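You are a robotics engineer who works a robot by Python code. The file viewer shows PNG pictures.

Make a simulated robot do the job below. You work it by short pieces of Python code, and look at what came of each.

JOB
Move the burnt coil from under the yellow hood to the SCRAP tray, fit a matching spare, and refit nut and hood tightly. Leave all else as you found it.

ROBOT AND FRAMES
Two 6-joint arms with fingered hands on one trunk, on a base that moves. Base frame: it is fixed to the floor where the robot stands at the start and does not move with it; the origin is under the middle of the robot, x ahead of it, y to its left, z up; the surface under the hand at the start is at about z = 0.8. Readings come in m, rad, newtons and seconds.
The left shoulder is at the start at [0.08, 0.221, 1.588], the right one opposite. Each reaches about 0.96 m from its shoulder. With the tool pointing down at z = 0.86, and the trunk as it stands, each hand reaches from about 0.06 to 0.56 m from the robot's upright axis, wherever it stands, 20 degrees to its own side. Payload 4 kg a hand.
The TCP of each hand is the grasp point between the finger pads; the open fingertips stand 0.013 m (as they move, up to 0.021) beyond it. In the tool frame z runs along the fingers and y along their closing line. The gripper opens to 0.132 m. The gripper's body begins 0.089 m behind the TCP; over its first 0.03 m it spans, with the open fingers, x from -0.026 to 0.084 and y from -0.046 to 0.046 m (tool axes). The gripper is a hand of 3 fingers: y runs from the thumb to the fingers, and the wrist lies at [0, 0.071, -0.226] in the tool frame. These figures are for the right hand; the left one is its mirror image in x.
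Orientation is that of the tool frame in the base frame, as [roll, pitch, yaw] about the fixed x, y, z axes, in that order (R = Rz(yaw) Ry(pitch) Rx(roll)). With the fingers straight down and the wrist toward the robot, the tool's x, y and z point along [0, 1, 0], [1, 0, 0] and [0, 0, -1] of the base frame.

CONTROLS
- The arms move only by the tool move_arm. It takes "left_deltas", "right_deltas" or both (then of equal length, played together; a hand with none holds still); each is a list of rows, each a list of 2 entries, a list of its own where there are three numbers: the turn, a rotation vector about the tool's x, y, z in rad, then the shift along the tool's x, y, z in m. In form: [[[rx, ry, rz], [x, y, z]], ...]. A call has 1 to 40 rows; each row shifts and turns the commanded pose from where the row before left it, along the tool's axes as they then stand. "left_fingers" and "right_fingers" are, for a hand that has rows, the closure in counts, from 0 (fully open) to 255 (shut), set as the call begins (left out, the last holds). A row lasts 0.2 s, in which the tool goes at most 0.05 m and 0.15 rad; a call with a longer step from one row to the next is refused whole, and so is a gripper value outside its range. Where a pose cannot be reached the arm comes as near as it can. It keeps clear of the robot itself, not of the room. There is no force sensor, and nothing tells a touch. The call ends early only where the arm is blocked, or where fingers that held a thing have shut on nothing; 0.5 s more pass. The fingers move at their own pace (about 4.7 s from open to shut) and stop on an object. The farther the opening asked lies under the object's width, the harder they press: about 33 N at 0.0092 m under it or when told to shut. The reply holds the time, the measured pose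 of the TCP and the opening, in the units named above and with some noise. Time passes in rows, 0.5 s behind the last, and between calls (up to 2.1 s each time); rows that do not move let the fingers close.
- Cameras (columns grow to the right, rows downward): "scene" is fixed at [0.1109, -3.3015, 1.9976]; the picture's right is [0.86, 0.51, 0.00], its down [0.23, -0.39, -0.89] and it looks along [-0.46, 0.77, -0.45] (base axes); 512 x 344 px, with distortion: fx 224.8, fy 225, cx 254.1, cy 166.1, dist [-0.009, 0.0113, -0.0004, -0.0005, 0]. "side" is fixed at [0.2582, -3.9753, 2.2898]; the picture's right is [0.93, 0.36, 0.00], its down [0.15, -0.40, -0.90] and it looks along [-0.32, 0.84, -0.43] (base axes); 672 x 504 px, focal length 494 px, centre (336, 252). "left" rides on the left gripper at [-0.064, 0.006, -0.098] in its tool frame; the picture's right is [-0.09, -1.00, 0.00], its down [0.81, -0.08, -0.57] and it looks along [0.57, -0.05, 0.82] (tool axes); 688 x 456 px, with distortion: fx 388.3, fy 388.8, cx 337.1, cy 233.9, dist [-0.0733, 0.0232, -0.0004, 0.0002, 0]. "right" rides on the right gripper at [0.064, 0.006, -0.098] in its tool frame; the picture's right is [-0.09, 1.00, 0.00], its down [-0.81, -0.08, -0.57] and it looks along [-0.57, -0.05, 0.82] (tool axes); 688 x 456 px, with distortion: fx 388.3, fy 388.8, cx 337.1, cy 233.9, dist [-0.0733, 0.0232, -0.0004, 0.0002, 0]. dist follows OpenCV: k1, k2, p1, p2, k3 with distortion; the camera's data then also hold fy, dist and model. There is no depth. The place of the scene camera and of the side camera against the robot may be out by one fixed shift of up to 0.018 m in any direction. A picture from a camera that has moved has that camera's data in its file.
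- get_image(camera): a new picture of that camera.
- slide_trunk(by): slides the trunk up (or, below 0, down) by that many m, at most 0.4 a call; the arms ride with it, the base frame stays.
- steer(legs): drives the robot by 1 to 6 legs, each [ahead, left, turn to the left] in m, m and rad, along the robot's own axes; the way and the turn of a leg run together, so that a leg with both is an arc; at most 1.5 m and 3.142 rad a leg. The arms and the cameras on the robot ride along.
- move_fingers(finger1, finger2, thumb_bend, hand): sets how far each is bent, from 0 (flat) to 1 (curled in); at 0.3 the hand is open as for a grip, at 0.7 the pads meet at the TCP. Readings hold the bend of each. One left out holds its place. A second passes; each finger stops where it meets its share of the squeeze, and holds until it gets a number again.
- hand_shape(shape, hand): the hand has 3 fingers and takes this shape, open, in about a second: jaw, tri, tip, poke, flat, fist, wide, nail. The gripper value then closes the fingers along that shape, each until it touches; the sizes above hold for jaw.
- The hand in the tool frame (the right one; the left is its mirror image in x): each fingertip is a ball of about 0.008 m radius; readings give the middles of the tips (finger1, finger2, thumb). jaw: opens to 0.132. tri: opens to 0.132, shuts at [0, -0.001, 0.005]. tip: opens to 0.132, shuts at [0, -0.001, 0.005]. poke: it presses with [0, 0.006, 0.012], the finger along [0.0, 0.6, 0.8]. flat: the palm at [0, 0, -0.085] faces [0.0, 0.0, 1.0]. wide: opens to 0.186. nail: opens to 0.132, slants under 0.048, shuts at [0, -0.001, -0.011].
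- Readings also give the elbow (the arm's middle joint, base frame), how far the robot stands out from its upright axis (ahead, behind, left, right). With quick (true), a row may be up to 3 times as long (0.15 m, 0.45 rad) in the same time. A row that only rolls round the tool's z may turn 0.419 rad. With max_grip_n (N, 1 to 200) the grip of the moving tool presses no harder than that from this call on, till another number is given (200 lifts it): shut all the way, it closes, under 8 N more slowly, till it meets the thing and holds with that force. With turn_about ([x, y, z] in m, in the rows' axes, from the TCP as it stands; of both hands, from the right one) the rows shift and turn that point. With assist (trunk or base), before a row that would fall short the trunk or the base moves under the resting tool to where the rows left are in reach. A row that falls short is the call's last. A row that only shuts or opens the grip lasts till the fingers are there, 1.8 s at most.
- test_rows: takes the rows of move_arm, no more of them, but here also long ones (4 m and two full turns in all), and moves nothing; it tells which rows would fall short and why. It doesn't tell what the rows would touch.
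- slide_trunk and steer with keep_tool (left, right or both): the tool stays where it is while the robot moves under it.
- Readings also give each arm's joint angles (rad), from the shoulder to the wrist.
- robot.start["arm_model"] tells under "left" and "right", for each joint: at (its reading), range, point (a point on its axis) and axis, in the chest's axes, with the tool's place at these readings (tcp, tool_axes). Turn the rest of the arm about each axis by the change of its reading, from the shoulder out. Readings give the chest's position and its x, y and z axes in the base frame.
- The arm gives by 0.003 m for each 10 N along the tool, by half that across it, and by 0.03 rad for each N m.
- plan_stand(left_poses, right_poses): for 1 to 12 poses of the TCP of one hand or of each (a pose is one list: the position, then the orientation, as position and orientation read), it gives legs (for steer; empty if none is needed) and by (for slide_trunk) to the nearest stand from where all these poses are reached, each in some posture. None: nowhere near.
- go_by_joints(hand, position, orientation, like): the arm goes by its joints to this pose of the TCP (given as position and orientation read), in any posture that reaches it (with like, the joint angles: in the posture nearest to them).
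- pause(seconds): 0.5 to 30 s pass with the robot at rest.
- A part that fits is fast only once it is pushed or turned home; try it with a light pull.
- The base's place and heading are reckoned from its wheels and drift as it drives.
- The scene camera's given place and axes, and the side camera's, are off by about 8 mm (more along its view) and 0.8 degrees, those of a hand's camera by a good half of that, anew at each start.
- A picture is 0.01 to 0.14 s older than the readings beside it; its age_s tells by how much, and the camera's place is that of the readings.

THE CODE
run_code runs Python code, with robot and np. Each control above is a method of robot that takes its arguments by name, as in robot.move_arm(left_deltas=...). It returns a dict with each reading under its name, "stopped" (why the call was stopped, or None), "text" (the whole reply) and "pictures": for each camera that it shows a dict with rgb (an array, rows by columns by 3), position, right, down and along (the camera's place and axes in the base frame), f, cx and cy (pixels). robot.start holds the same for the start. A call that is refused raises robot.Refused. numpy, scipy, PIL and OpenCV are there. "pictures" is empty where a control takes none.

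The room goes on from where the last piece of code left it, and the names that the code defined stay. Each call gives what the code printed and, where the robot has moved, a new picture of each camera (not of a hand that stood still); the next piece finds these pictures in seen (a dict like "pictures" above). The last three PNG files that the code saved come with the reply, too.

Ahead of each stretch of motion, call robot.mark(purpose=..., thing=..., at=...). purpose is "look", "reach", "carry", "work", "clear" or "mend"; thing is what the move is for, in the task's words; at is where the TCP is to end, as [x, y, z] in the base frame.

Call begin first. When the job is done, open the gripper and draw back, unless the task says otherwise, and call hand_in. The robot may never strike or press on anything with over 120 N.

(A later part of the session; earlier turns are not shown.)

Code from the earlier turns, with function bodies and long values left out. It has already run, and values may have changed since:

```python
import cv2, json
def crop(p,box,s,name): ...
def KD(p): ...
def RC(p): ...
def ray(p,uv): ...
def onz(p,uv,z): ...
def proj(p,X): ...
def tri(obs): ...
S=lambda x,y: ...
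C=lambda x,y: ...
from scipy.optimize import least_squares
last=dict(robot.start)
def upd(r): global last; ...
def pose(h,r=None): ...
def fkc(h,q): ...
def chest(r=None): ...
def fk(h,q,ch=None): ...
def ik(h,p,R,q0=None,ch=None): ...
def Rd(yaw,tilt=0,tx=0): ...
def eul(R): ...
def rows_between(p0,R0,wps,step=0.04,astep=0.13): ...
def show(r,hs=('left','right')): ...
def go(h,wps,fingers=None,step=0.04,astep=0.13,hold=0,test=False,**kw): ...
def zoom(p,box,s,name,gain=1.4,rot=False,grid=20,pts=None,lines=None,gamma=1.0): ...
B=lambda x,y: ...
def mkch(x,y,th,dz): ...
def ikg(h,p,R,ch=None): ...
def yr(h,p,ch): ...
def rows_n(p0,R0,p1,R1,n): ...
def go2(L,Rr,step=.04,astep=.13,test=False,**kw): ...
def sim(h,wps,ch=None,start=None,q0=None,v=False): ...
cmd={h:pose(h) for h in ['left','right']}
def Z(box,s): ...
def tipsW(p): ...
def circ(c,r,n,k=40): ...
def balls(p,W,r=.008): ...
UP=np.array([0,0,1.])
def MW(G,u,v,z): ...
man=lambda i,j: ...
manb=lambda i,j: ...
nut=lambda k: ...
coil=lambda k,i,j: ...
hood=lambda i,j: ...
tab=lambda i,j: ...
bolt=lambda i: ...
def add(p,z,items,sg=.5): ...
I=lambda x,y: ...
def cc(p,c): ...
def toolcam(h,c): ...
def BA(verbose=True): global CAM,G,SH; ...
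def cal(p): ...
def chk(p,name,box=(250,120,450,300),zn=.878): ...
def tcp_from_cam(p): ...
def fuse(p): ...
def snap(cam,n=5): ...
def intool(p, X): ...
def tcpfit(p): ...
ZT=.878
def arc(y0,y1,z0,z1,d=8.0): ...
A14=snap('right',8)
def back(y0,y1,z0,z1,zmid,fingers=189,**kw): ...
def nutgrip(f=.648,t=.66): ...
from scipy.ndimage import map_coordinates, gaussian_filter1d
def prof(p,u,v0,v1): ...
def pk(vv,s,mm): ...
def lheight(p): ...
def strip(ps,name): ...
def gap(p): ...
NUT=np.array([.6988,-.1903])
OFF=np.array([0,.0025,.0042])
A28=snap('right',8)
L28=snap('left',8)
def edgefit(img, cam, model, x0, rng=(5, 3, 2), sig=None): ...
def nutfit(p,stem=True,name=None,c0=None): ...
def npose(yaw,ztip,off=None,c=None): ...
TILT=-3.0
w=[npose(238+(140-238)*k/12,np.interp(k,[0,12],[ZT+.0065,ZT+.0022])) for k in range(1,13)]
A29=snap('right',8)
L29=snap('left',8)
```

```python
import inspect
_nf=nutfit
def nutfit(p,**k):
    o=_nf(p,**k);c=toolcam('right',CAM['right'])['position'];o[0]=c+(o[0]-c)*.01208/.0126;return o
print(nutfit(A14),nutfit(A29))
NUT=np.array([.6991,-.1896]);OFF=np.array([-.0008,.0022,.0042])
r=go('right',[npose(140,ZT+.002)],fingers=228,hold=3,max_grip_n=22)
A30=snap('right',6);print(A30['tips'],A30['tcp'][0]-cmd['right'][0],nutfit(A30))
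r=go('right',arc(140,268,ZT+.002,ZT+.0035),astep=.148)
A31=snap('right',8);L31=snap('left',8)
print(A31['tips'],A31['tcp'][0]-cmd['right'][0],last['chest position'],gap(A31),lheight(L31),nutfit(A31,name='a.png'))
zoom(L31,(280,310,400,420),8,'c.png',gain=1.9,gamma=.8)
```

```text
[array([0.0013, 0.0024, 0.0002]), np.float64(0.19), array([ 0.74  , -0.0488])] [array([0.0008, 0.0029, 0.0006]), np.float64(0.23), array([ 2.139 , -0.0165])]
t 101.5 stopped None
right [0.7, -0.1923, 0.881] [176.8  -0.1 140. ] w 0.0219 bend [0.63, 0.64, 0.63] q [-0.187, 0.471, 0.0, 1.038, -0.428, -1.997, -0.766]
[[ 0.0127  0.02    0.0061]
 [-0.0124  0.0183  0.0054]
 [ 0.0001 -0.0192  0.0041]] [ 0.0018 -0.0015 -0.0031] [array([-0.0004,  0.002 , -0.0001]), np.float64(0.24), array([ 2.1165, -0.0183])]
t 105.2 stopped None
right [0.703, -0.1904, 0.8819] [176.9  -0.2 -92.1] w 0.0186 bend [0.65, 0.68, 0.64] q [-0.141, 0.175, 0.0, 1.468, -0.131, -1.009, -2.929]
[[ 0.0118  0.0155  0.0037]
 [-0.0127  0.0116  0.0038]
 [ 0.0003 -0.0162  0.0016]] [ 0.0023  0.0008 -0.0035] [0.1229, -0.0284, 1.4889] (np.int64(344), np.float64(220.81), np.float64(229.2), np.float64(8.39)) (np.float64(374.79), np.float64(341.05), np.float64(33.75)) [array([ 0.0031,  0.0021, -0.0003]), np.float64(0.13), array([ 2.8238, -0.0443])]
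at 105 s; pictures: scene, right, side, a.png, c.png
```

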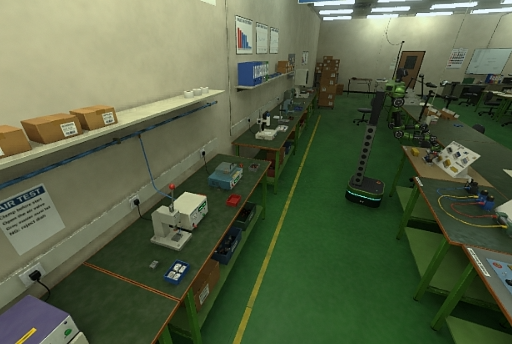

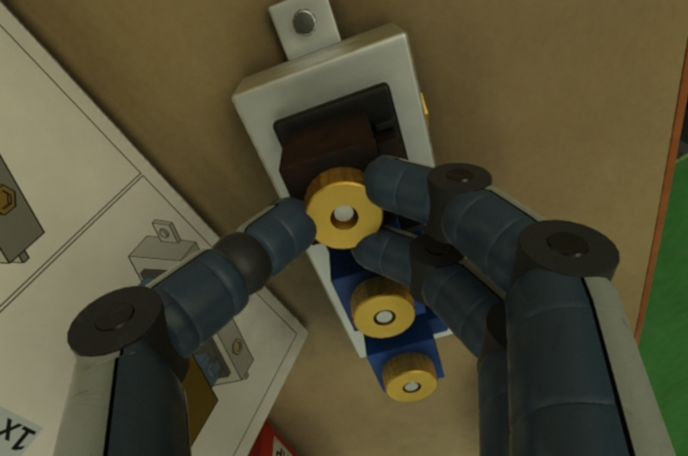

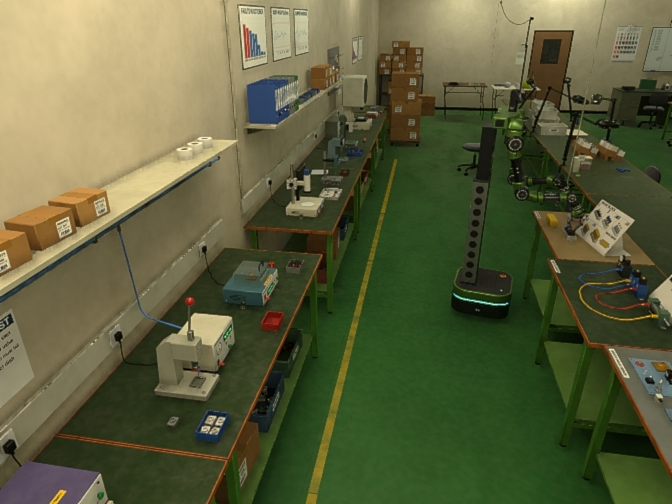

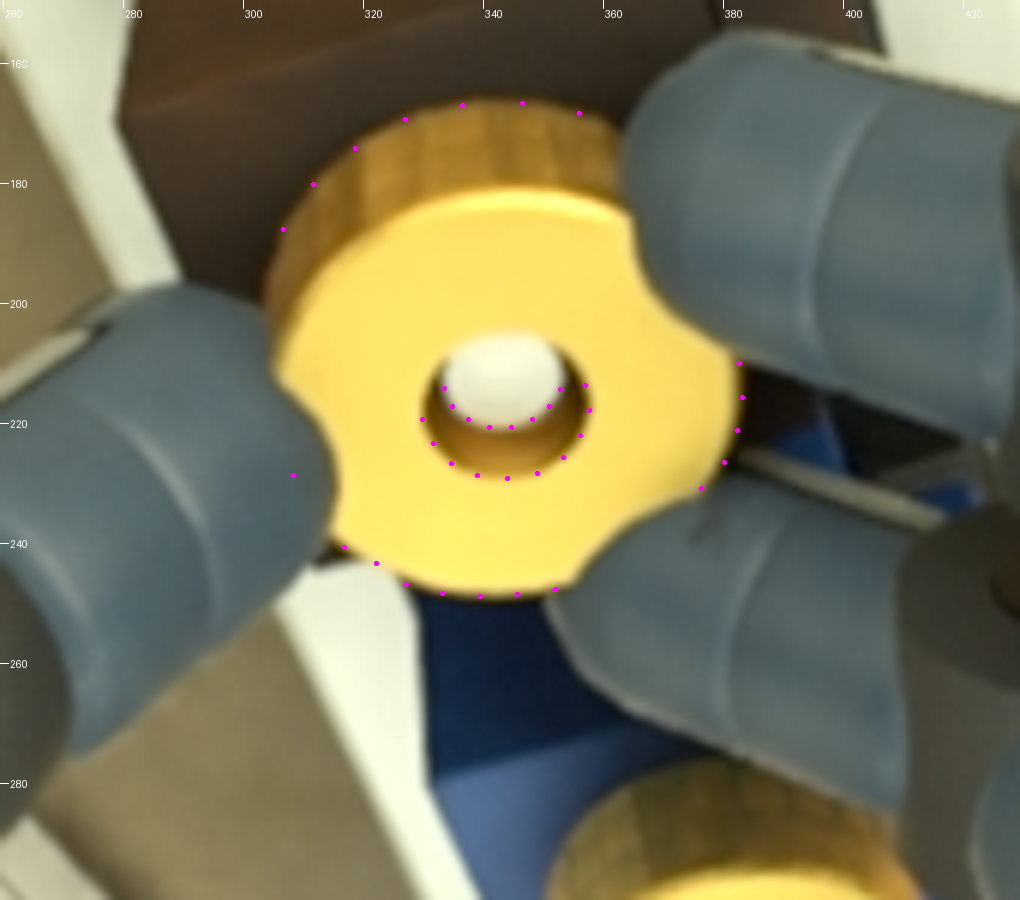

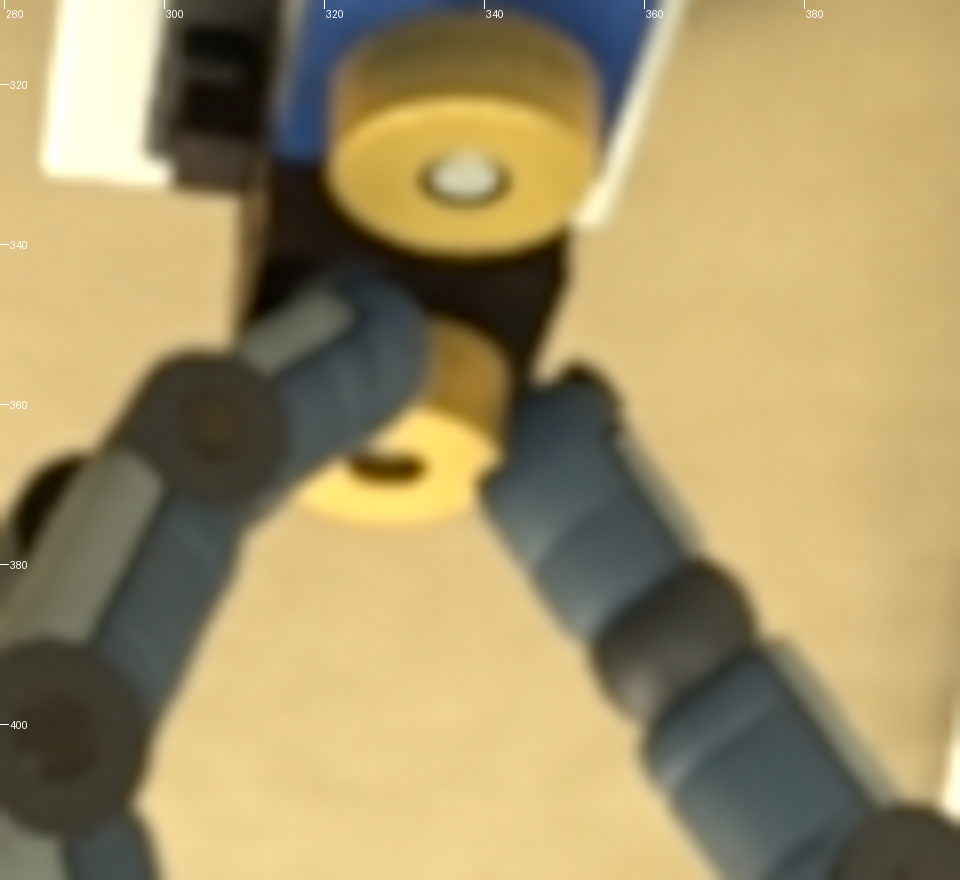

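```python
def cycle(z0,z1,n=16,f=225):
    global AA,AB,LB
    zc=cmd['right'][0][2]-.0042
    go('right',[],fingers=189,hold=1)
    w=[npose(268+(140-268)*k/16,np.interp(k,[0,12,16],[zc,z0+.001,z0])) for k in range(1,17)]
    go('right',w,astep=.148)
    go('right',[],fingers=f,hold=3,max_grip_n=n)
    AA=snap('right',6);print(AA['tips'],AA['tcp'][0]-cmd['right'][0],gap(AA),nutfit(AA))
    go('right',arc(140,268,z0,z1),astep=.148)
    AB=snap('right',8);LB=snap('left',8)
    print(AB['tips'],AB['tcp'][0]-cmd['right'][0],last['chest position'],lheight(LB),nutfit(AB,name='a.png'))
    zoom(LB,(280,310,400,420),8,'c.png',gain=1.9,gamma=.8)
OFF=np.array([-.0005,.0022,.0042])
cycle(ZT+.002,ZT+.004)
```

```text
t 106.7 stopped None
right [0.7034, -0.1923, 0.8816] [177.   -0.3 -92. ] w 0.0344 bend [0.6, 0.59, 0.6] q [-0.136, 0.175, 0.0, 1.471, -0.129, -1.009, -2.936]
t 110.5 stopped None
right [0.698, -0.1939, 0.8813] [177.    0.3 139.9] w 0.0345 bend [0.6, 0.59, 0.6] q [-0.19, 0.468, 0.0, 1.044, -0.433, -1.998, -0.763]
t 116.0 stopped None
right [0.6977, -0.1944, 0.8811] [177.2   0.2 140. ] w 0.0206 bend [0.66, 0.65, 0.64] q [-0.19, 0.469, 0.0, 1.038, -0.436, -2.0, -0.763]
[[ 0.0108  0.0156  0.0039]
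 [-0.012   0.0167  0.0043]
 [-0.0001 -0.0177  0.0035]] [ 0.0013 -0.0029 -0.003 ] (np.int64(348), np.float64(228.88), np.float64(237.56), np.float64(8.68)) [array([-0.0004,  0.003 ,  0.0003]), np.float64(0.23), array([ 2.5782, -0.0801])]
t 119.8 stopped None
right [0.7034, -0.1927, 0.8827] [177.3   0.1 -91.8] w 0.0172 bend [0.67, 0.65, 0.65] q [-0.136, 0.168, 0.0, 1.48, -0.122, -1.005, -2.941]
[[ 0.0119  0.014   0.0038]
 [-0.0119  0.0166  0.0048]
 [-0.0002 -0.016   0.0032]] [ 0.0023 -0.0028 -0.003 ] [0.1239, -0.0312, 1.4886] (np.float64(375.04), np.float64(340.62), np.float64(34.42)) [array([-0.0003,  0.002 , -0.0001]), np.float64(0.2), array([ 3.4394, -0.0474])]
at 120 s; pictures: scene, right, side, a.png, c.png
```

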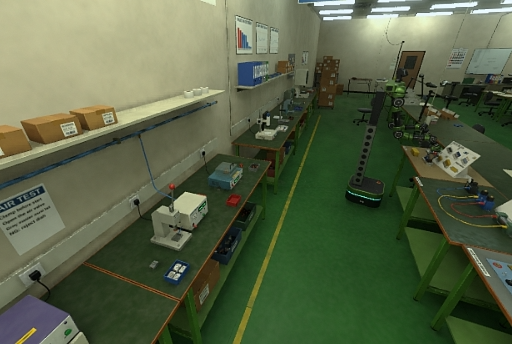

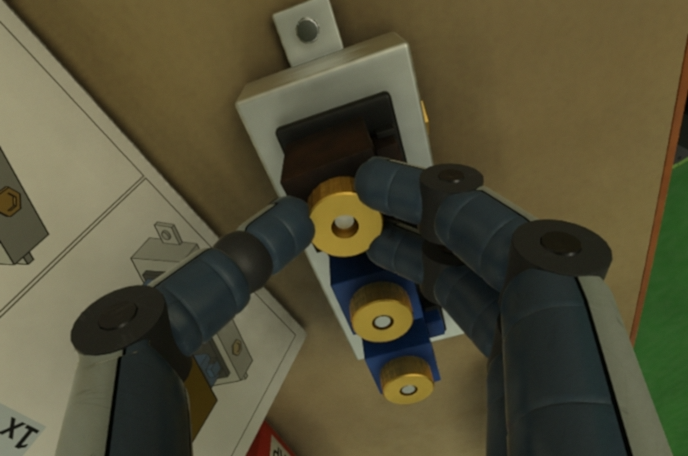

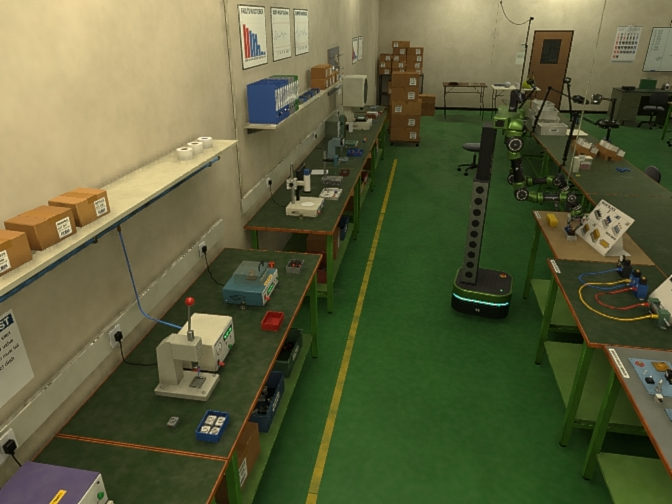

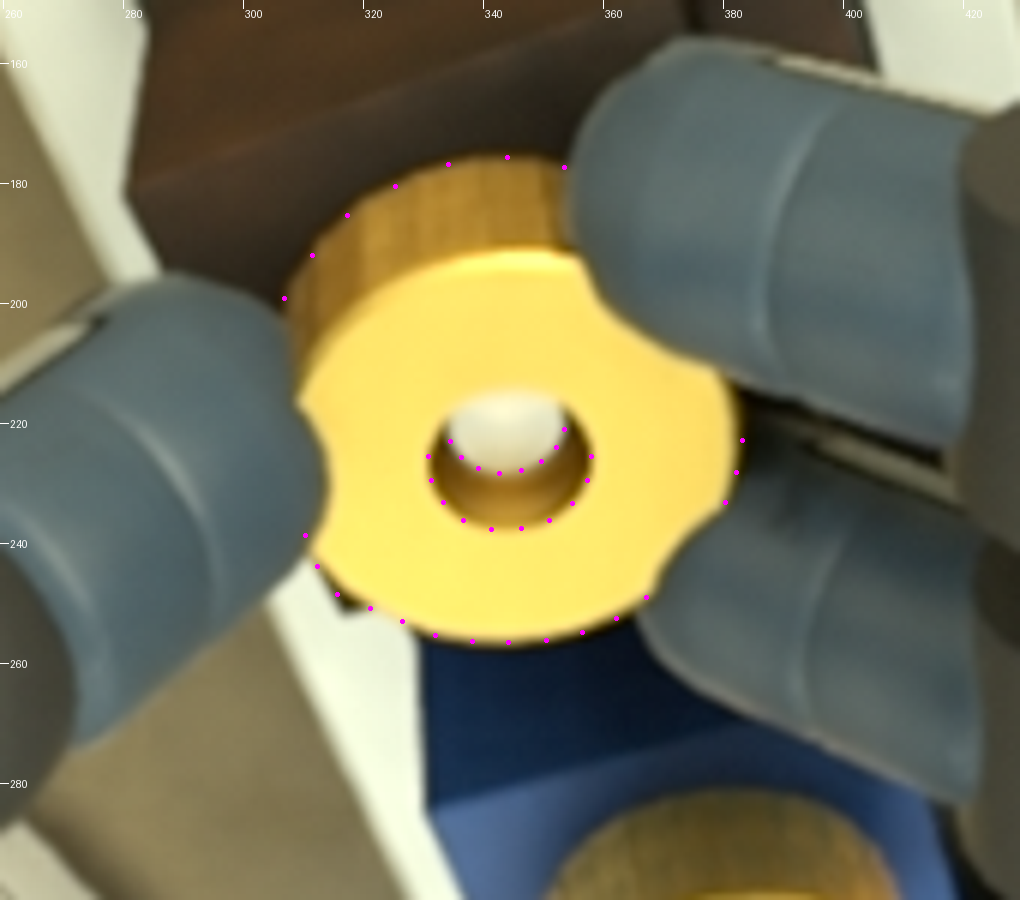

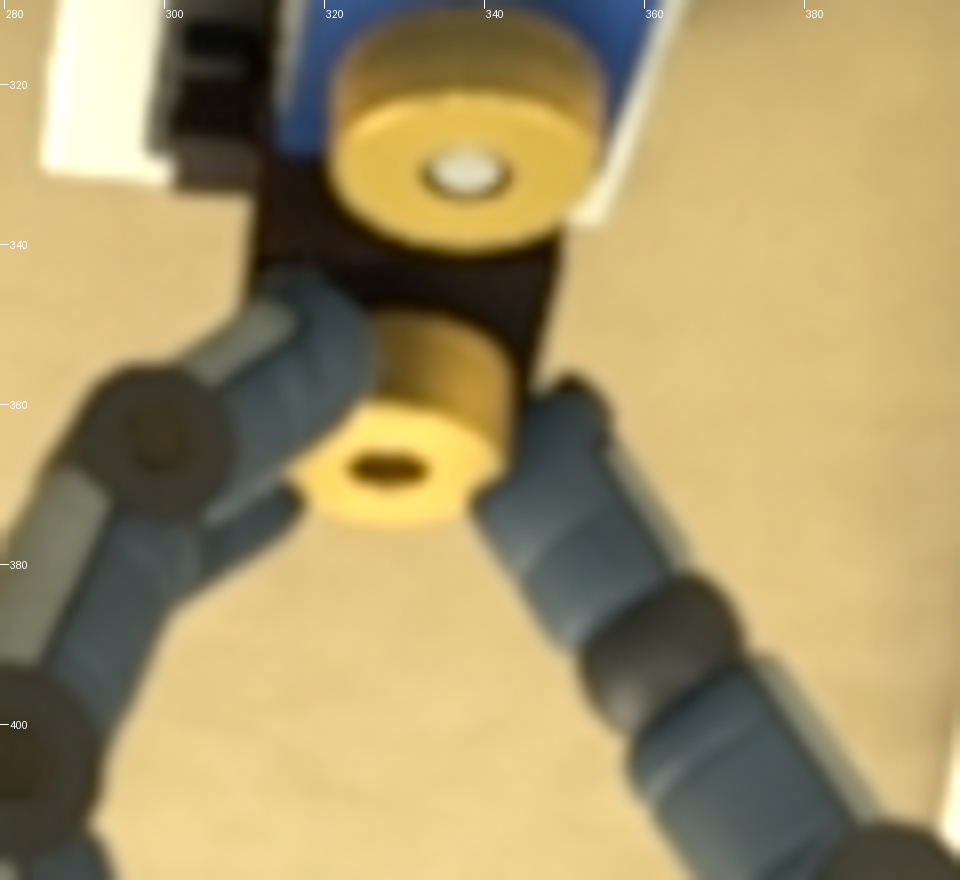

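```python
A32=AB
r=go('right',[npose(268,ZT+.0075)],step=.0012,hold=1)
AB=snap('right',8);LB=snap('left',8)
print(AB['tips'],AB['tcp'][0]-cmd['right'][0],last['chest position'],lheight(LB),nutfit(AB,name='a.png'))
zoom(LB,(280,310,400,420),8,'c.png',gain=1.9,gamma=.8)
```

```text
t 121.1 stopped None
right [0.703, -0.1929, 0.8853] [177.2   0.2 -92.1] w 0.018 bend [0.66, 0.65, 0.65] q [-0.136, 0.169, 0.0, 1.485, -0.12, -1.014, -2.937]
[[ 0.0115  0.0148  0.0035]
 [-0.0119  0.0166  0.0048]
 [-0.0002 -0.016   0.0032]] [ 0.0012 -0.0022 -0.004 ] [0.1238, -0.0307, 1.4885] (np.float64(374.98), np.float64(340.57), np.float64(34.41)) [array([-0.0001,  0.0019,  0.0026]), np.float64(0.18), array([ 3.4618, -0.0754])]
at 121 s; pictures: scene, side, a.png, c.png
```

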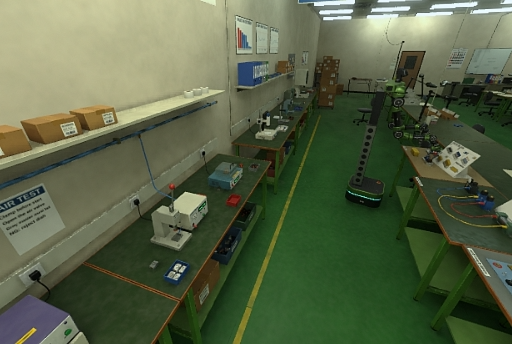

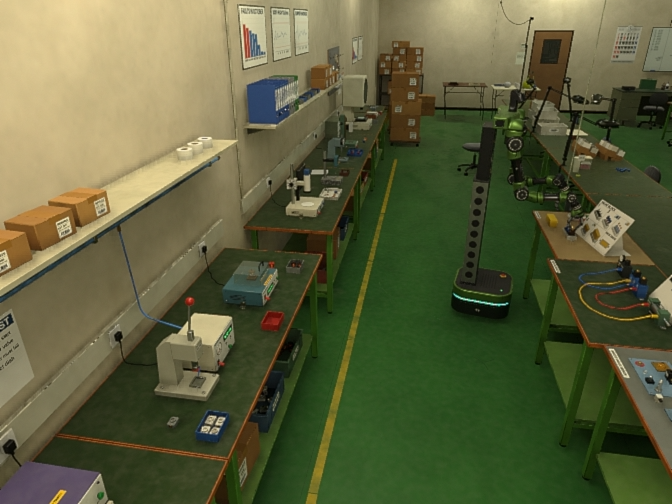

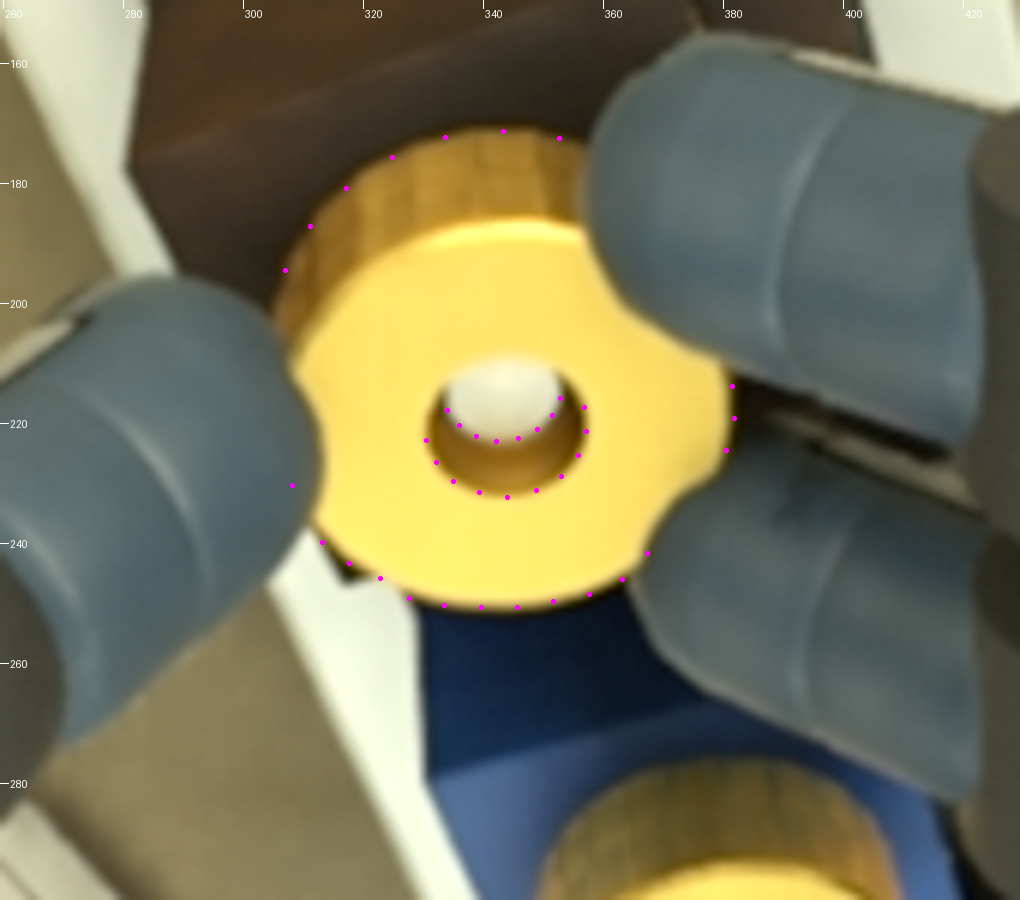

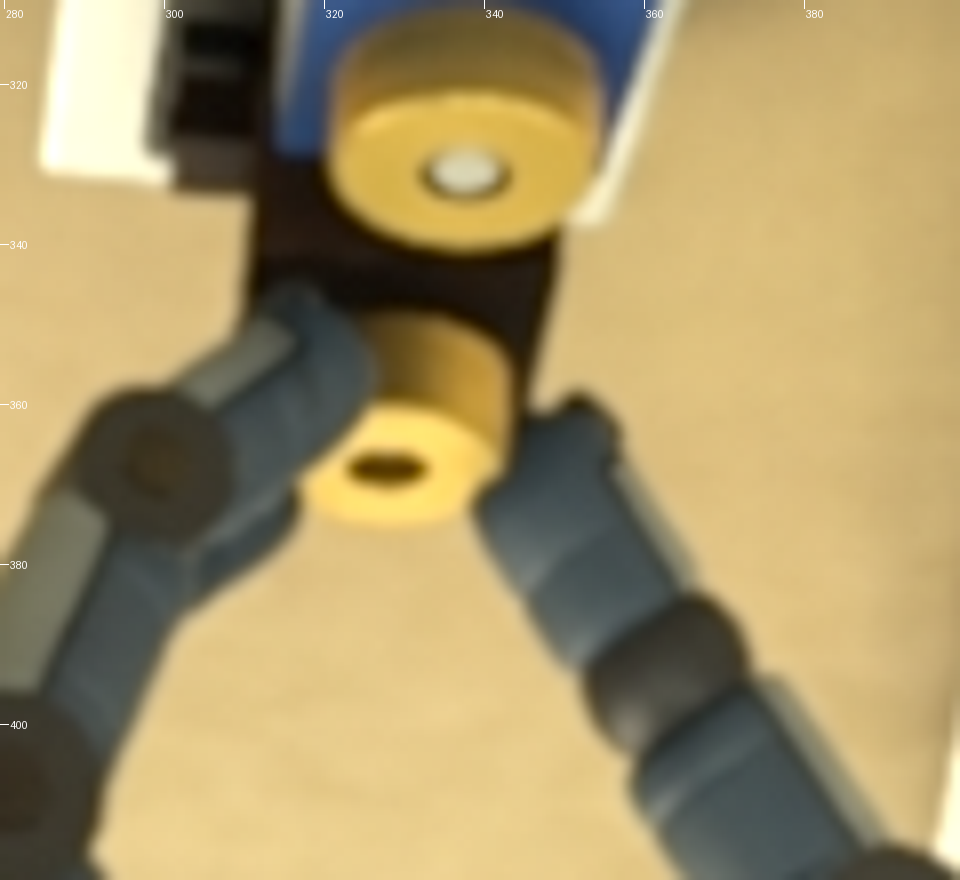

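```python
def cycle(z0,z1,n=18,f=226):
    global AA,AB,LB
    zc=cmd['right'][0][2]-.0042
    go('right',[],fingers=189,hold=1)
    w=[npose(268+(140-268)*k/16,np.interp(k,[0,12,16],[zc,z0+.001,z0])) for k in range(0,17)]
    go('right',w,astep=.148)
    go('right',[],fingers=f,hold=1,max_grip_n=n)
    AA=snap('right',6);print(AA['tips'],AA['tcp'][0]-cmd['right'][0],gap(AA),nutfit(AA))
    w=[npose(140+(268-140)*k/16,np.interp(k,[0,10,16],[z0,z0+.0005,z1])) for k in range(0,17)]
    go('right',w,astep=.148)
    AB=snap('right',8);LB=snap('left',8)
    print(AB['tips'],AB['tcp'][0]-cmd['right'][0],last['chest position'],lheight(LB),nutfit(AB,name='a.png'))
    zoom(LB,(280,310,400,420),8,'c.png',gain=1.9,gamma=.8)
NUT=np.array([.6991,-.1893]);OFF=np.array([-.0002,.0022,.0042])
cycle(ZT+.002,ZT+.0045)
```

```text
t 122.3 stopped None
right [0.7019, -0.192, 0.8874] [177.2   0.2 -92.1] w 0.0334 bend [0.6, 0.6, 0.6] q [-0.134, 0.169, 0.0, 1.489, -0.12, -1.018, -2.939]
t 126.3 stopped None
right [0.6991, -0.1947, 0.8805] [176.9   0.  140.1] w 0.033 bend [0.59, 0.6, 0.6] q [-0.188, 0.471, 0.0, 1.035, -0.431, -1.995, -0.764]
t 127.6 stopped None
right [0.6986, -0.1944, 0.8805] [177.1  -0.1 140.1] w 0.0219 bend [0.62, 0.63, 0.63] q [-0.188, 0.471, 0.0, 1.033, -0.431, -1.995, -0.764]
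[[ 0.0111  0.0214  0.0067]
 [-0.0117  0.0183  0.0049]
 [-0.0002 -0.0174  0.0036]] [ 0.0014 -0.0033 -0.0028] (np.int64(349), np.float64(231.64), np.float64(241.82), np.float64(10.17)) [array([-0.0006,  0.0029, -0.0015]), np.float64(0.24), array([ 3.1719, -0.0585])]
t 131.6 stopped None
right [0.7026, -0.2064, 0.883] [177.2  -1.4 -93. ] w 0.0175 bend [0.71, 0.63, 0.65] q [-0.129, 0.169, 0.0, 1.478, -0.154, -1.012, -2.932]
[[ 0.0126  0.0082  0.0018]
 [-0.0117  0.0183  0.0049]
 [ 0.0004 -0.0161  0.0037]] [ 0.0013 -0.0173 -0.0038] [0.1237, -0.0367, 1.4892] (np.float64(374.72), np.float64(338.94), np.float64(35.78)) [array([ 0.005 , -0.0021, -0.007 ]), np.float64(0.0), array([2.0317, 0.361 ])]
at 132 s; pictures: scene, right, side, a.png, c.png
```

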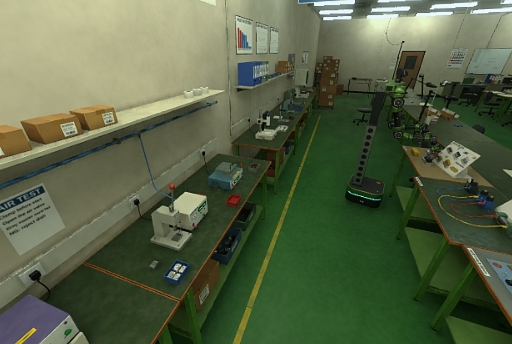

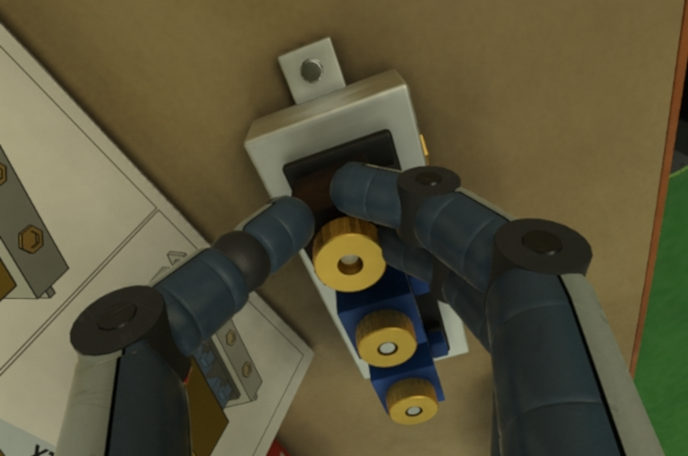

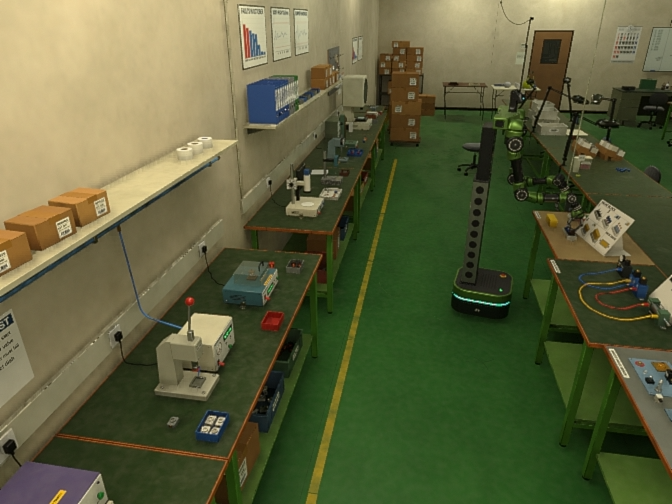

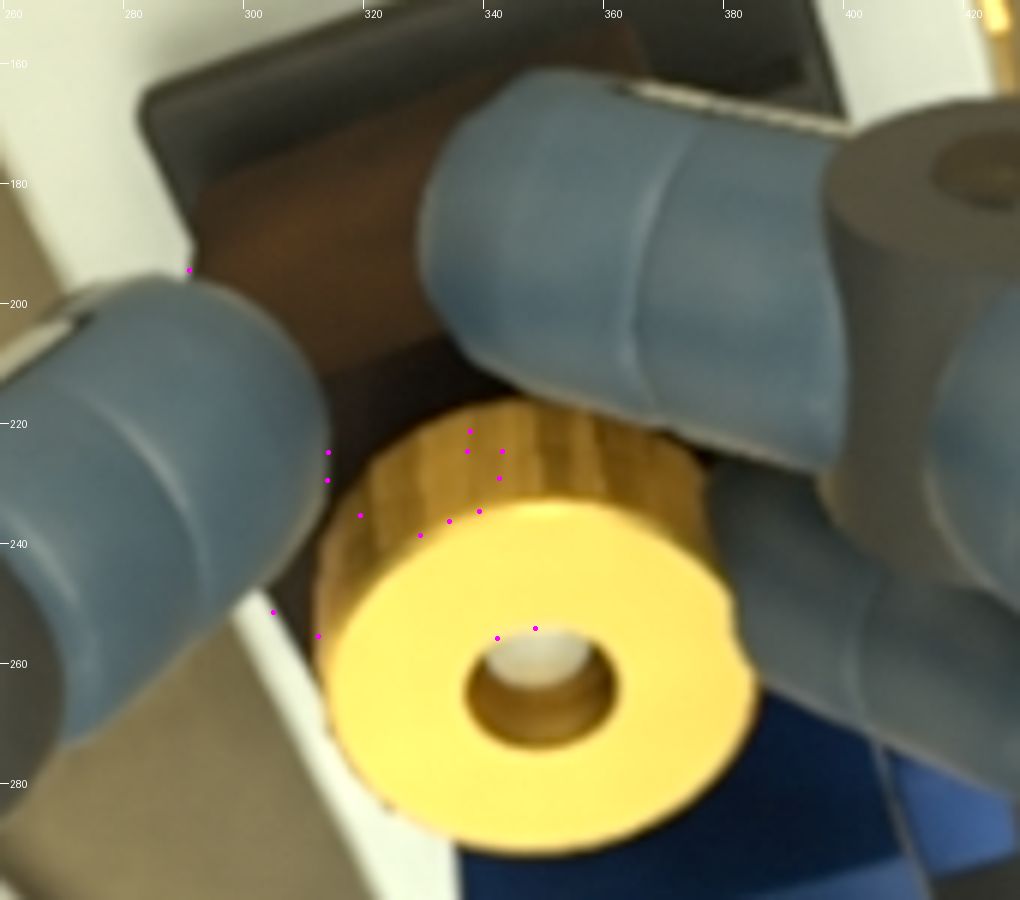

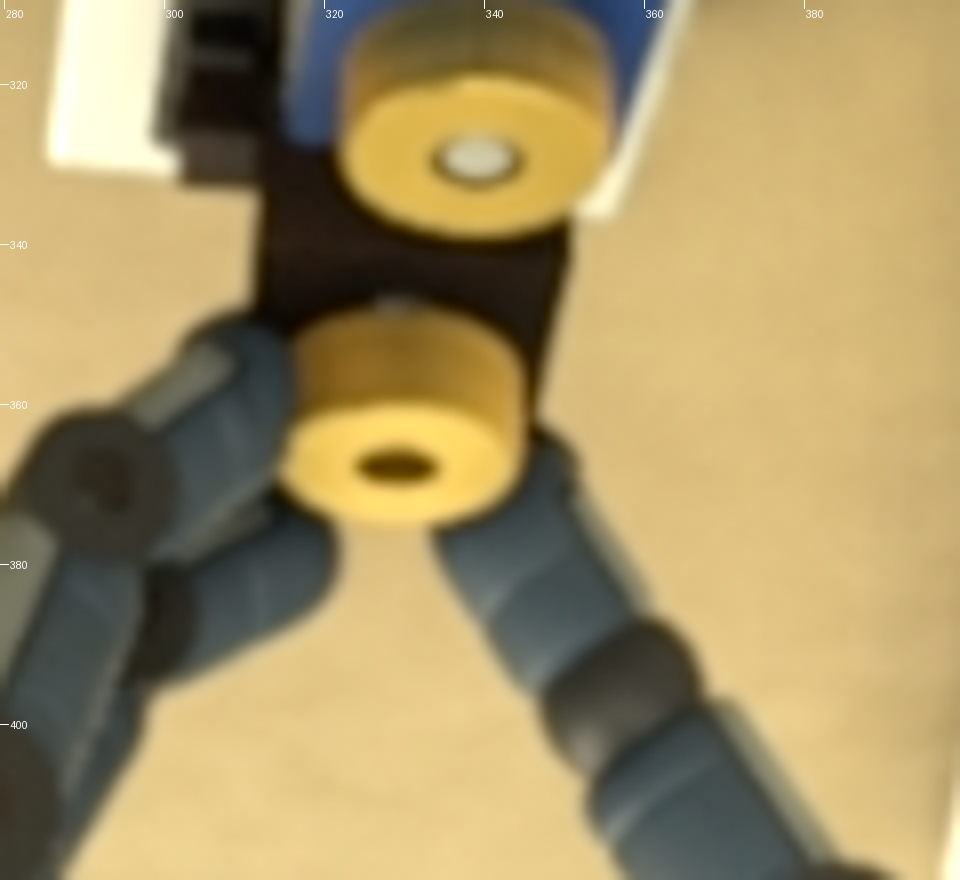

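```python
robot.mark(purpose='mend',thing='grip on the nut of the burnt coil',at=npose(141,ZT+.004)[0].tolist())
go('right',[],fingers=186,hold=2,max_grip_n=13)
print(last['chest position'],last['robot x, y, heading'],pose('right')[0]-cmd['right'][0])
AB=snap('right',8);LB=snap('left',8)
print(AB['tips'],lheight(LB),nutfit(AB,name='a.png'))
zoom(LB,(280,310,400,420),8,'c.png',gain=1.9,gamma=.8)
```

```text
t 133.0 stopped None
right [0.7026, -0.192, 0.8832] [177.   -0.1 -92.1] w 0.0365 bend [0.59, 0.59, 0.59] q [-0.136, 0.171, 0.0, 1.475, -0.126, -1.009, -2.936]
[0.123, -0.031, 1.4889] [0.1208, -0.0318, -0.0] [ 0.0011 -0.0024 -0.0034]
[[ 0.0118  0.0268  0.0045]
 [-0.0125  0.0259  0.0047]
 [ 0.     -0.0291  0.0037]] (np.float64(375.48), np.float64(340.02), np.float64(35.45)) [array([-0.0008,  0.0021, -0.0007]), np.float64(0.25), array([4.2015, 0.0084])]
at 133 s; pictures: scene, right, side, a.png, c.png
```

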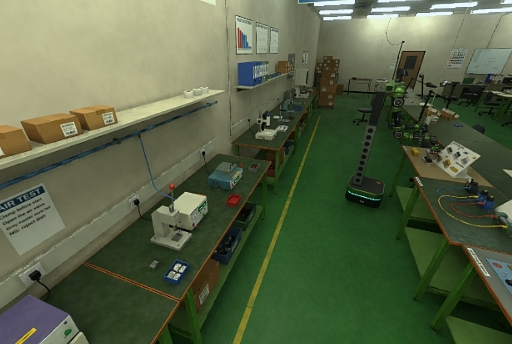

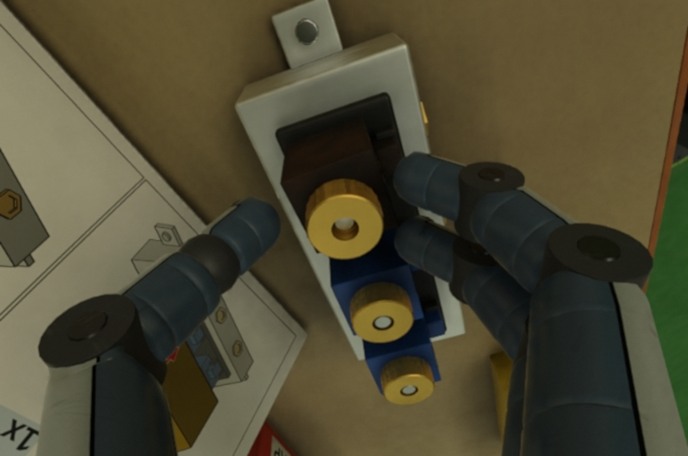

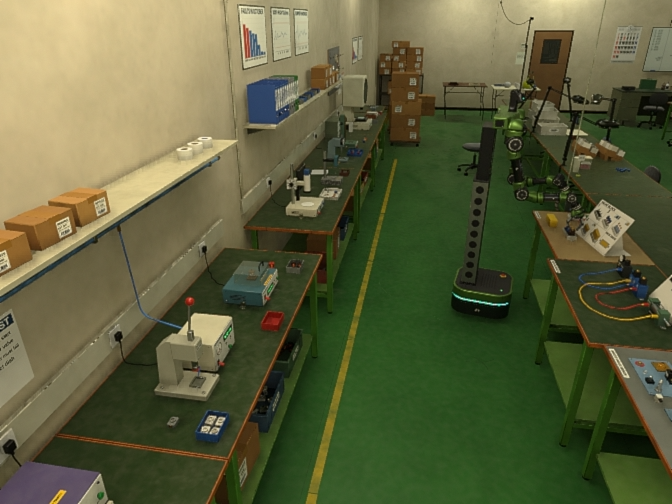

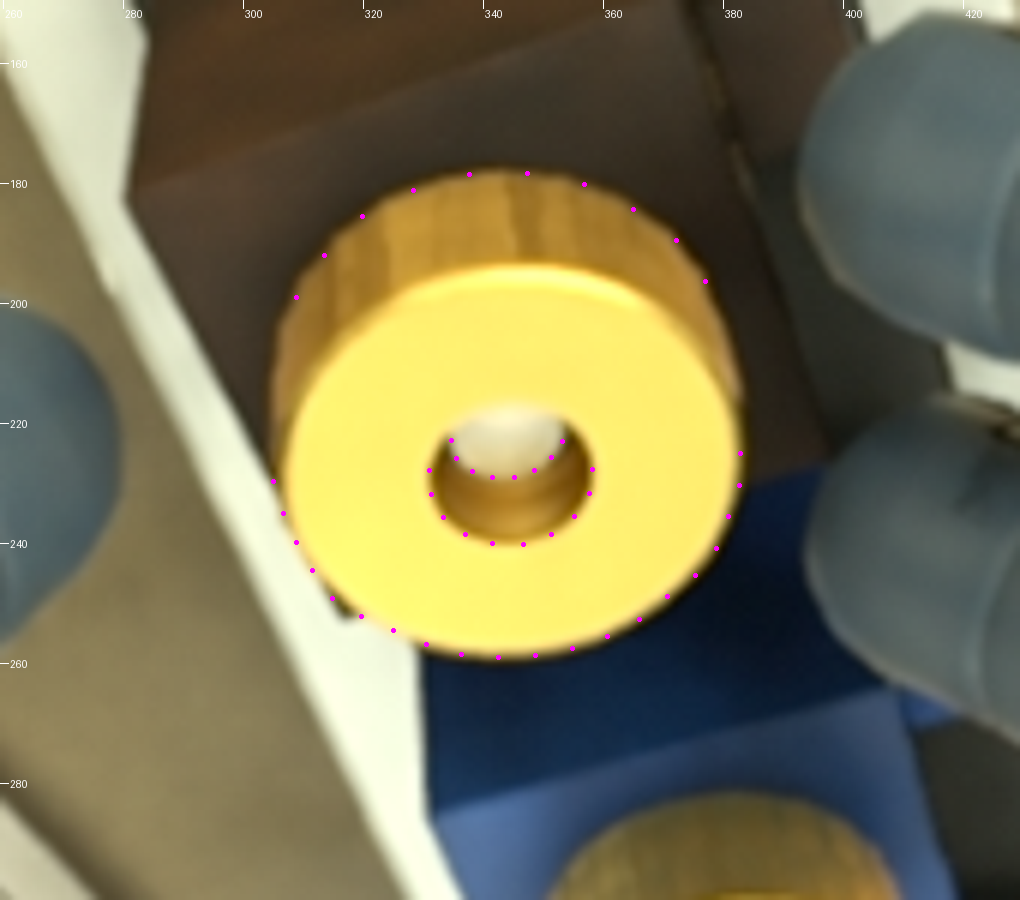

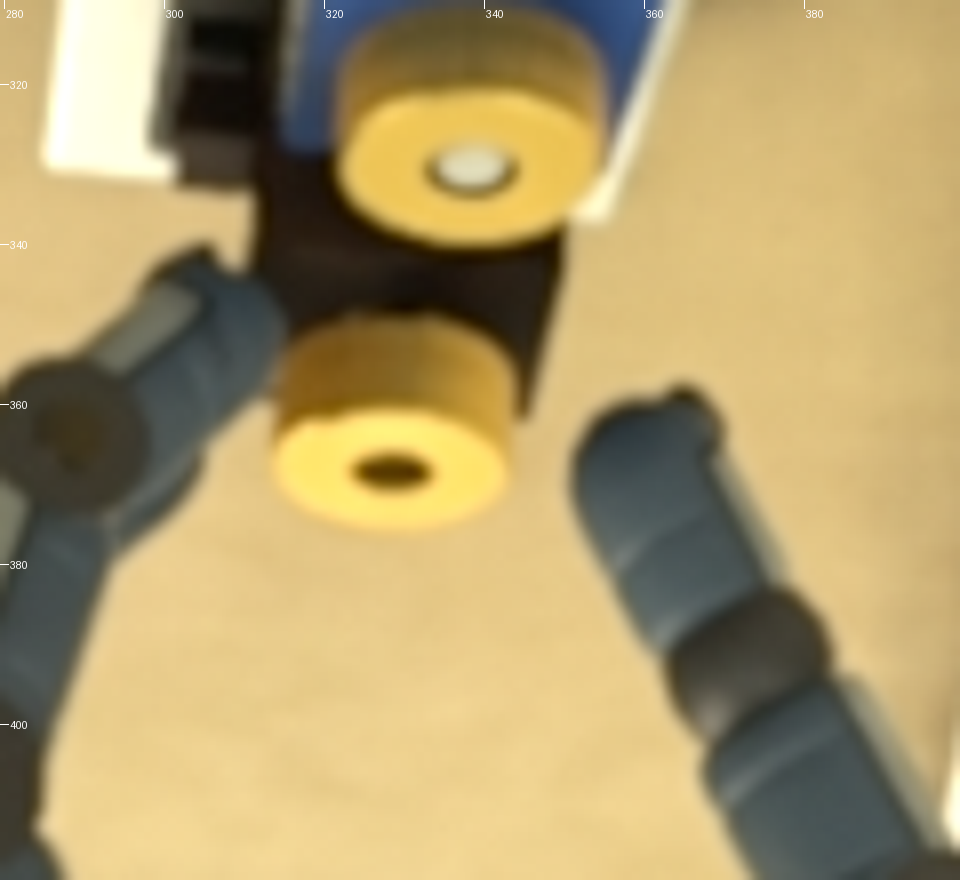

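```python
OFF=np.array([0.0002,.0026,.0042]);NUT=np.array([.6992,-.1892])
z0=ZT+.0035
w=[npose(268+(141-268)*k/16,np.interp(k,[0,12,16],[ZT+.0045,z0+.001,z0])) for k in range(1,17)]
go('right',w,astep=.148)
A33=snap('right',6);print(A33['tcp'][0]-cmd['right'][0],nutfit(A33))
nutgrip(.645,.665)
go('right',[],hold=4)
AA=snap('right',6);print(AA['tips'],AA['tcp'][0]-cmd['right'][0],nutfit(AA,name='a.png'))
```

```text
t 136.7 stopped None
right [0.6987, -0.1933, 0.882] [177.2  -0.1 140.9] w 0.0363 bend [0.59, 0.59, 0.59] q [-0.188, 0.471, 0.0, 1.042, -0.442, -1.997, -0.784]
[ 0.0011 -0.0029 -0.0032] [array([0.    , 0.0028, 0.0005]), np.float64(0.22), array([ 3.9791, -0.1261])]
t 138.1 stopped None
right [0.6975, -0.1956, 0.8826] [177.4  -0.1 141. ] w 0.0219 bend [0.63, 0.63, 0.66] q [-0.188, 0.471, 0.0, 1.04, -0.443, -2.0, -0.787]
[[0.012, 0.0191, 0.0056], [-0.0121, 0.0185, 0.006], [0.0003, -0.0166, 0.0051]]
t 139.1 stopped None
right [0.6976, -0.1952, 0.8821] [177.2  -0.1 140.8] w 0.0214 bend [0.64, 0.64, 0.65] q [-0.188, 0.468, 0.0, 1.044, -0.442, -1.998, -0.784]
[[ 0.0118  0.0179  0.0055]
 [-0.012   0.018   0.005 ]
 [-0.0001 -0.0168  0.0041]] [ 0.0003 -0.004  -0.0037] [array([-0.0001,  0.0044, -0.0003]), np.float64(0.18), array([ 3.8914, -0.0263])]
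at 139 s; pictures: scene, right, side, a.png
```

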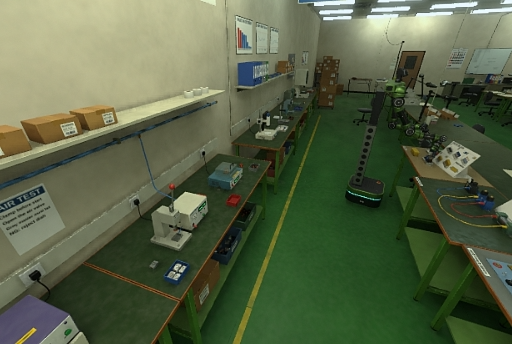

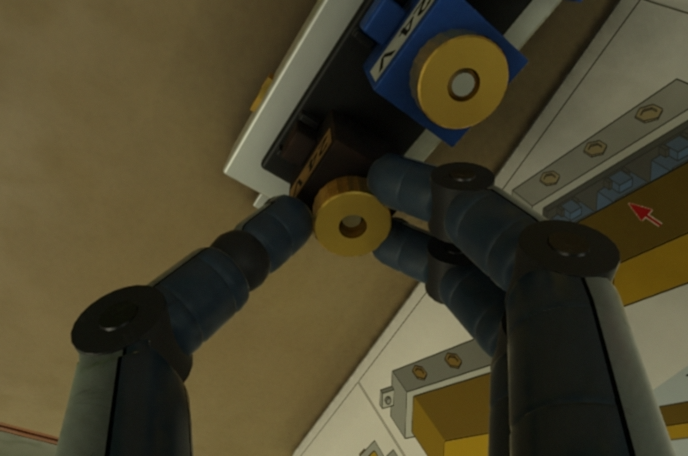

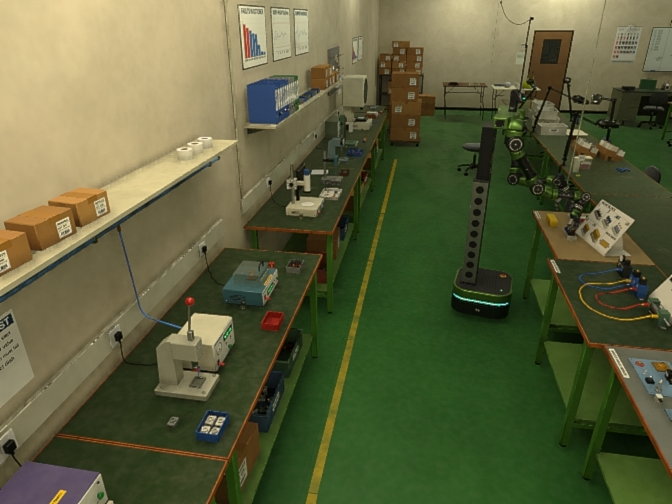

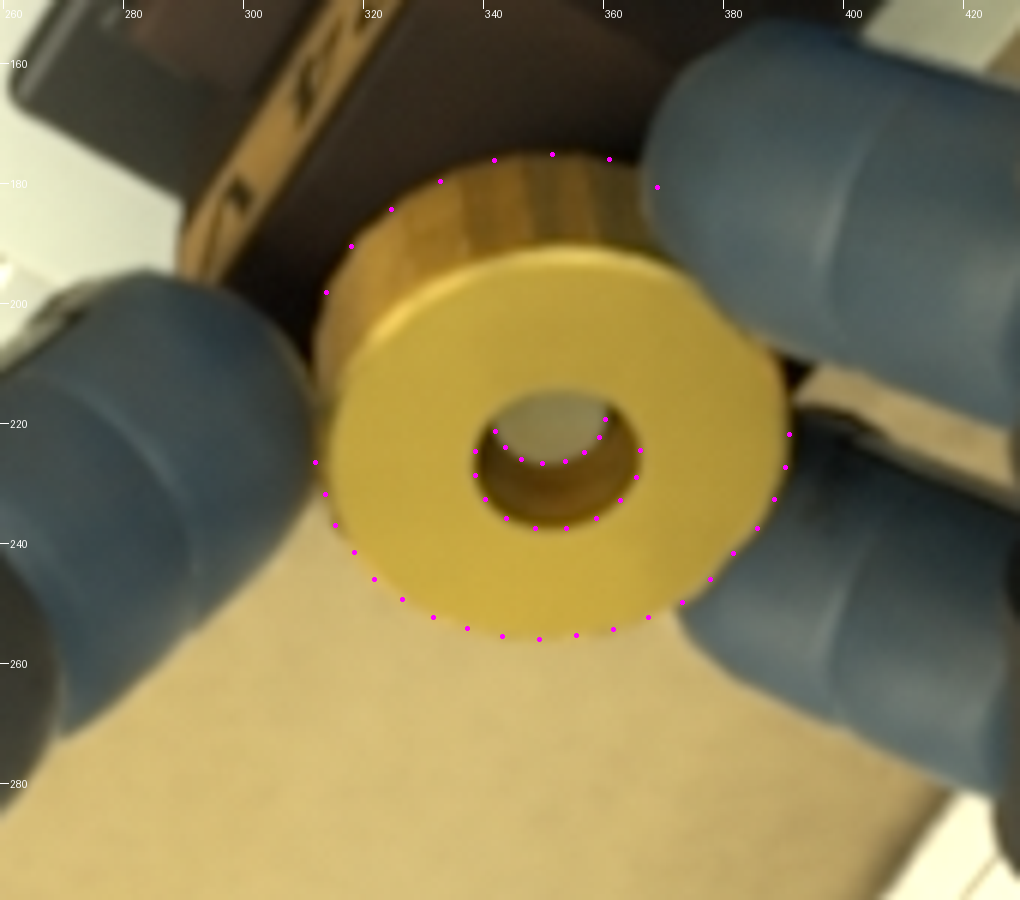

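```python
robot.mark(purpose='work',thing='unscrew the nut of the burnt coil',at=npose(268,ZT+.007)[0].tolist())
OFF=np.array([0.0002,.0035,.0042])
w=[npose(141+(268-141)*k/16,np.interp(k,[0,10,16],[z0,z0+.0008,z0+.003])) for k in range(1,17)]
go('right',w,astep=.148)
AB=snap('right',8);LB=snap('left',8)
print(AB['tips'],AB['tcp'][0]-cmd['right'][0],last['chest position'],lheight(LB),nutfit(AB,name='a.png'))
zoom(LB,(280,310,400,420),8,'c.png',gain=1.9,gamma=.8)
```

```text
t 142.9 stopped None
right [0.7041, -0.1921, 0.8856] [177.3  -0.1 -91.9] w 0.0205 bend [0.64, 0.64, 0.67] q [-0.138, 0.171, 0.0, 1.484, -0.124, -1.012, -2.939]
[[ 0.012   0.017   0.0059]
 [-0.012   0.018   0.005 ]
 [ 0.0002 -0.016   0.0067]] [ 0.0014 -0.0028 -0.0022] [0.1238, -0.0303, 1.4883] (np.float64(376.01), np.float64(340.69), np.float64(35.32)) [array([0.0006, 0.0031, 0.003 ]), np.float64(0.24), array([ 4.4884, -0.1123])]
at 143 s; pictures: scene, right, side, a.png, c.png
```

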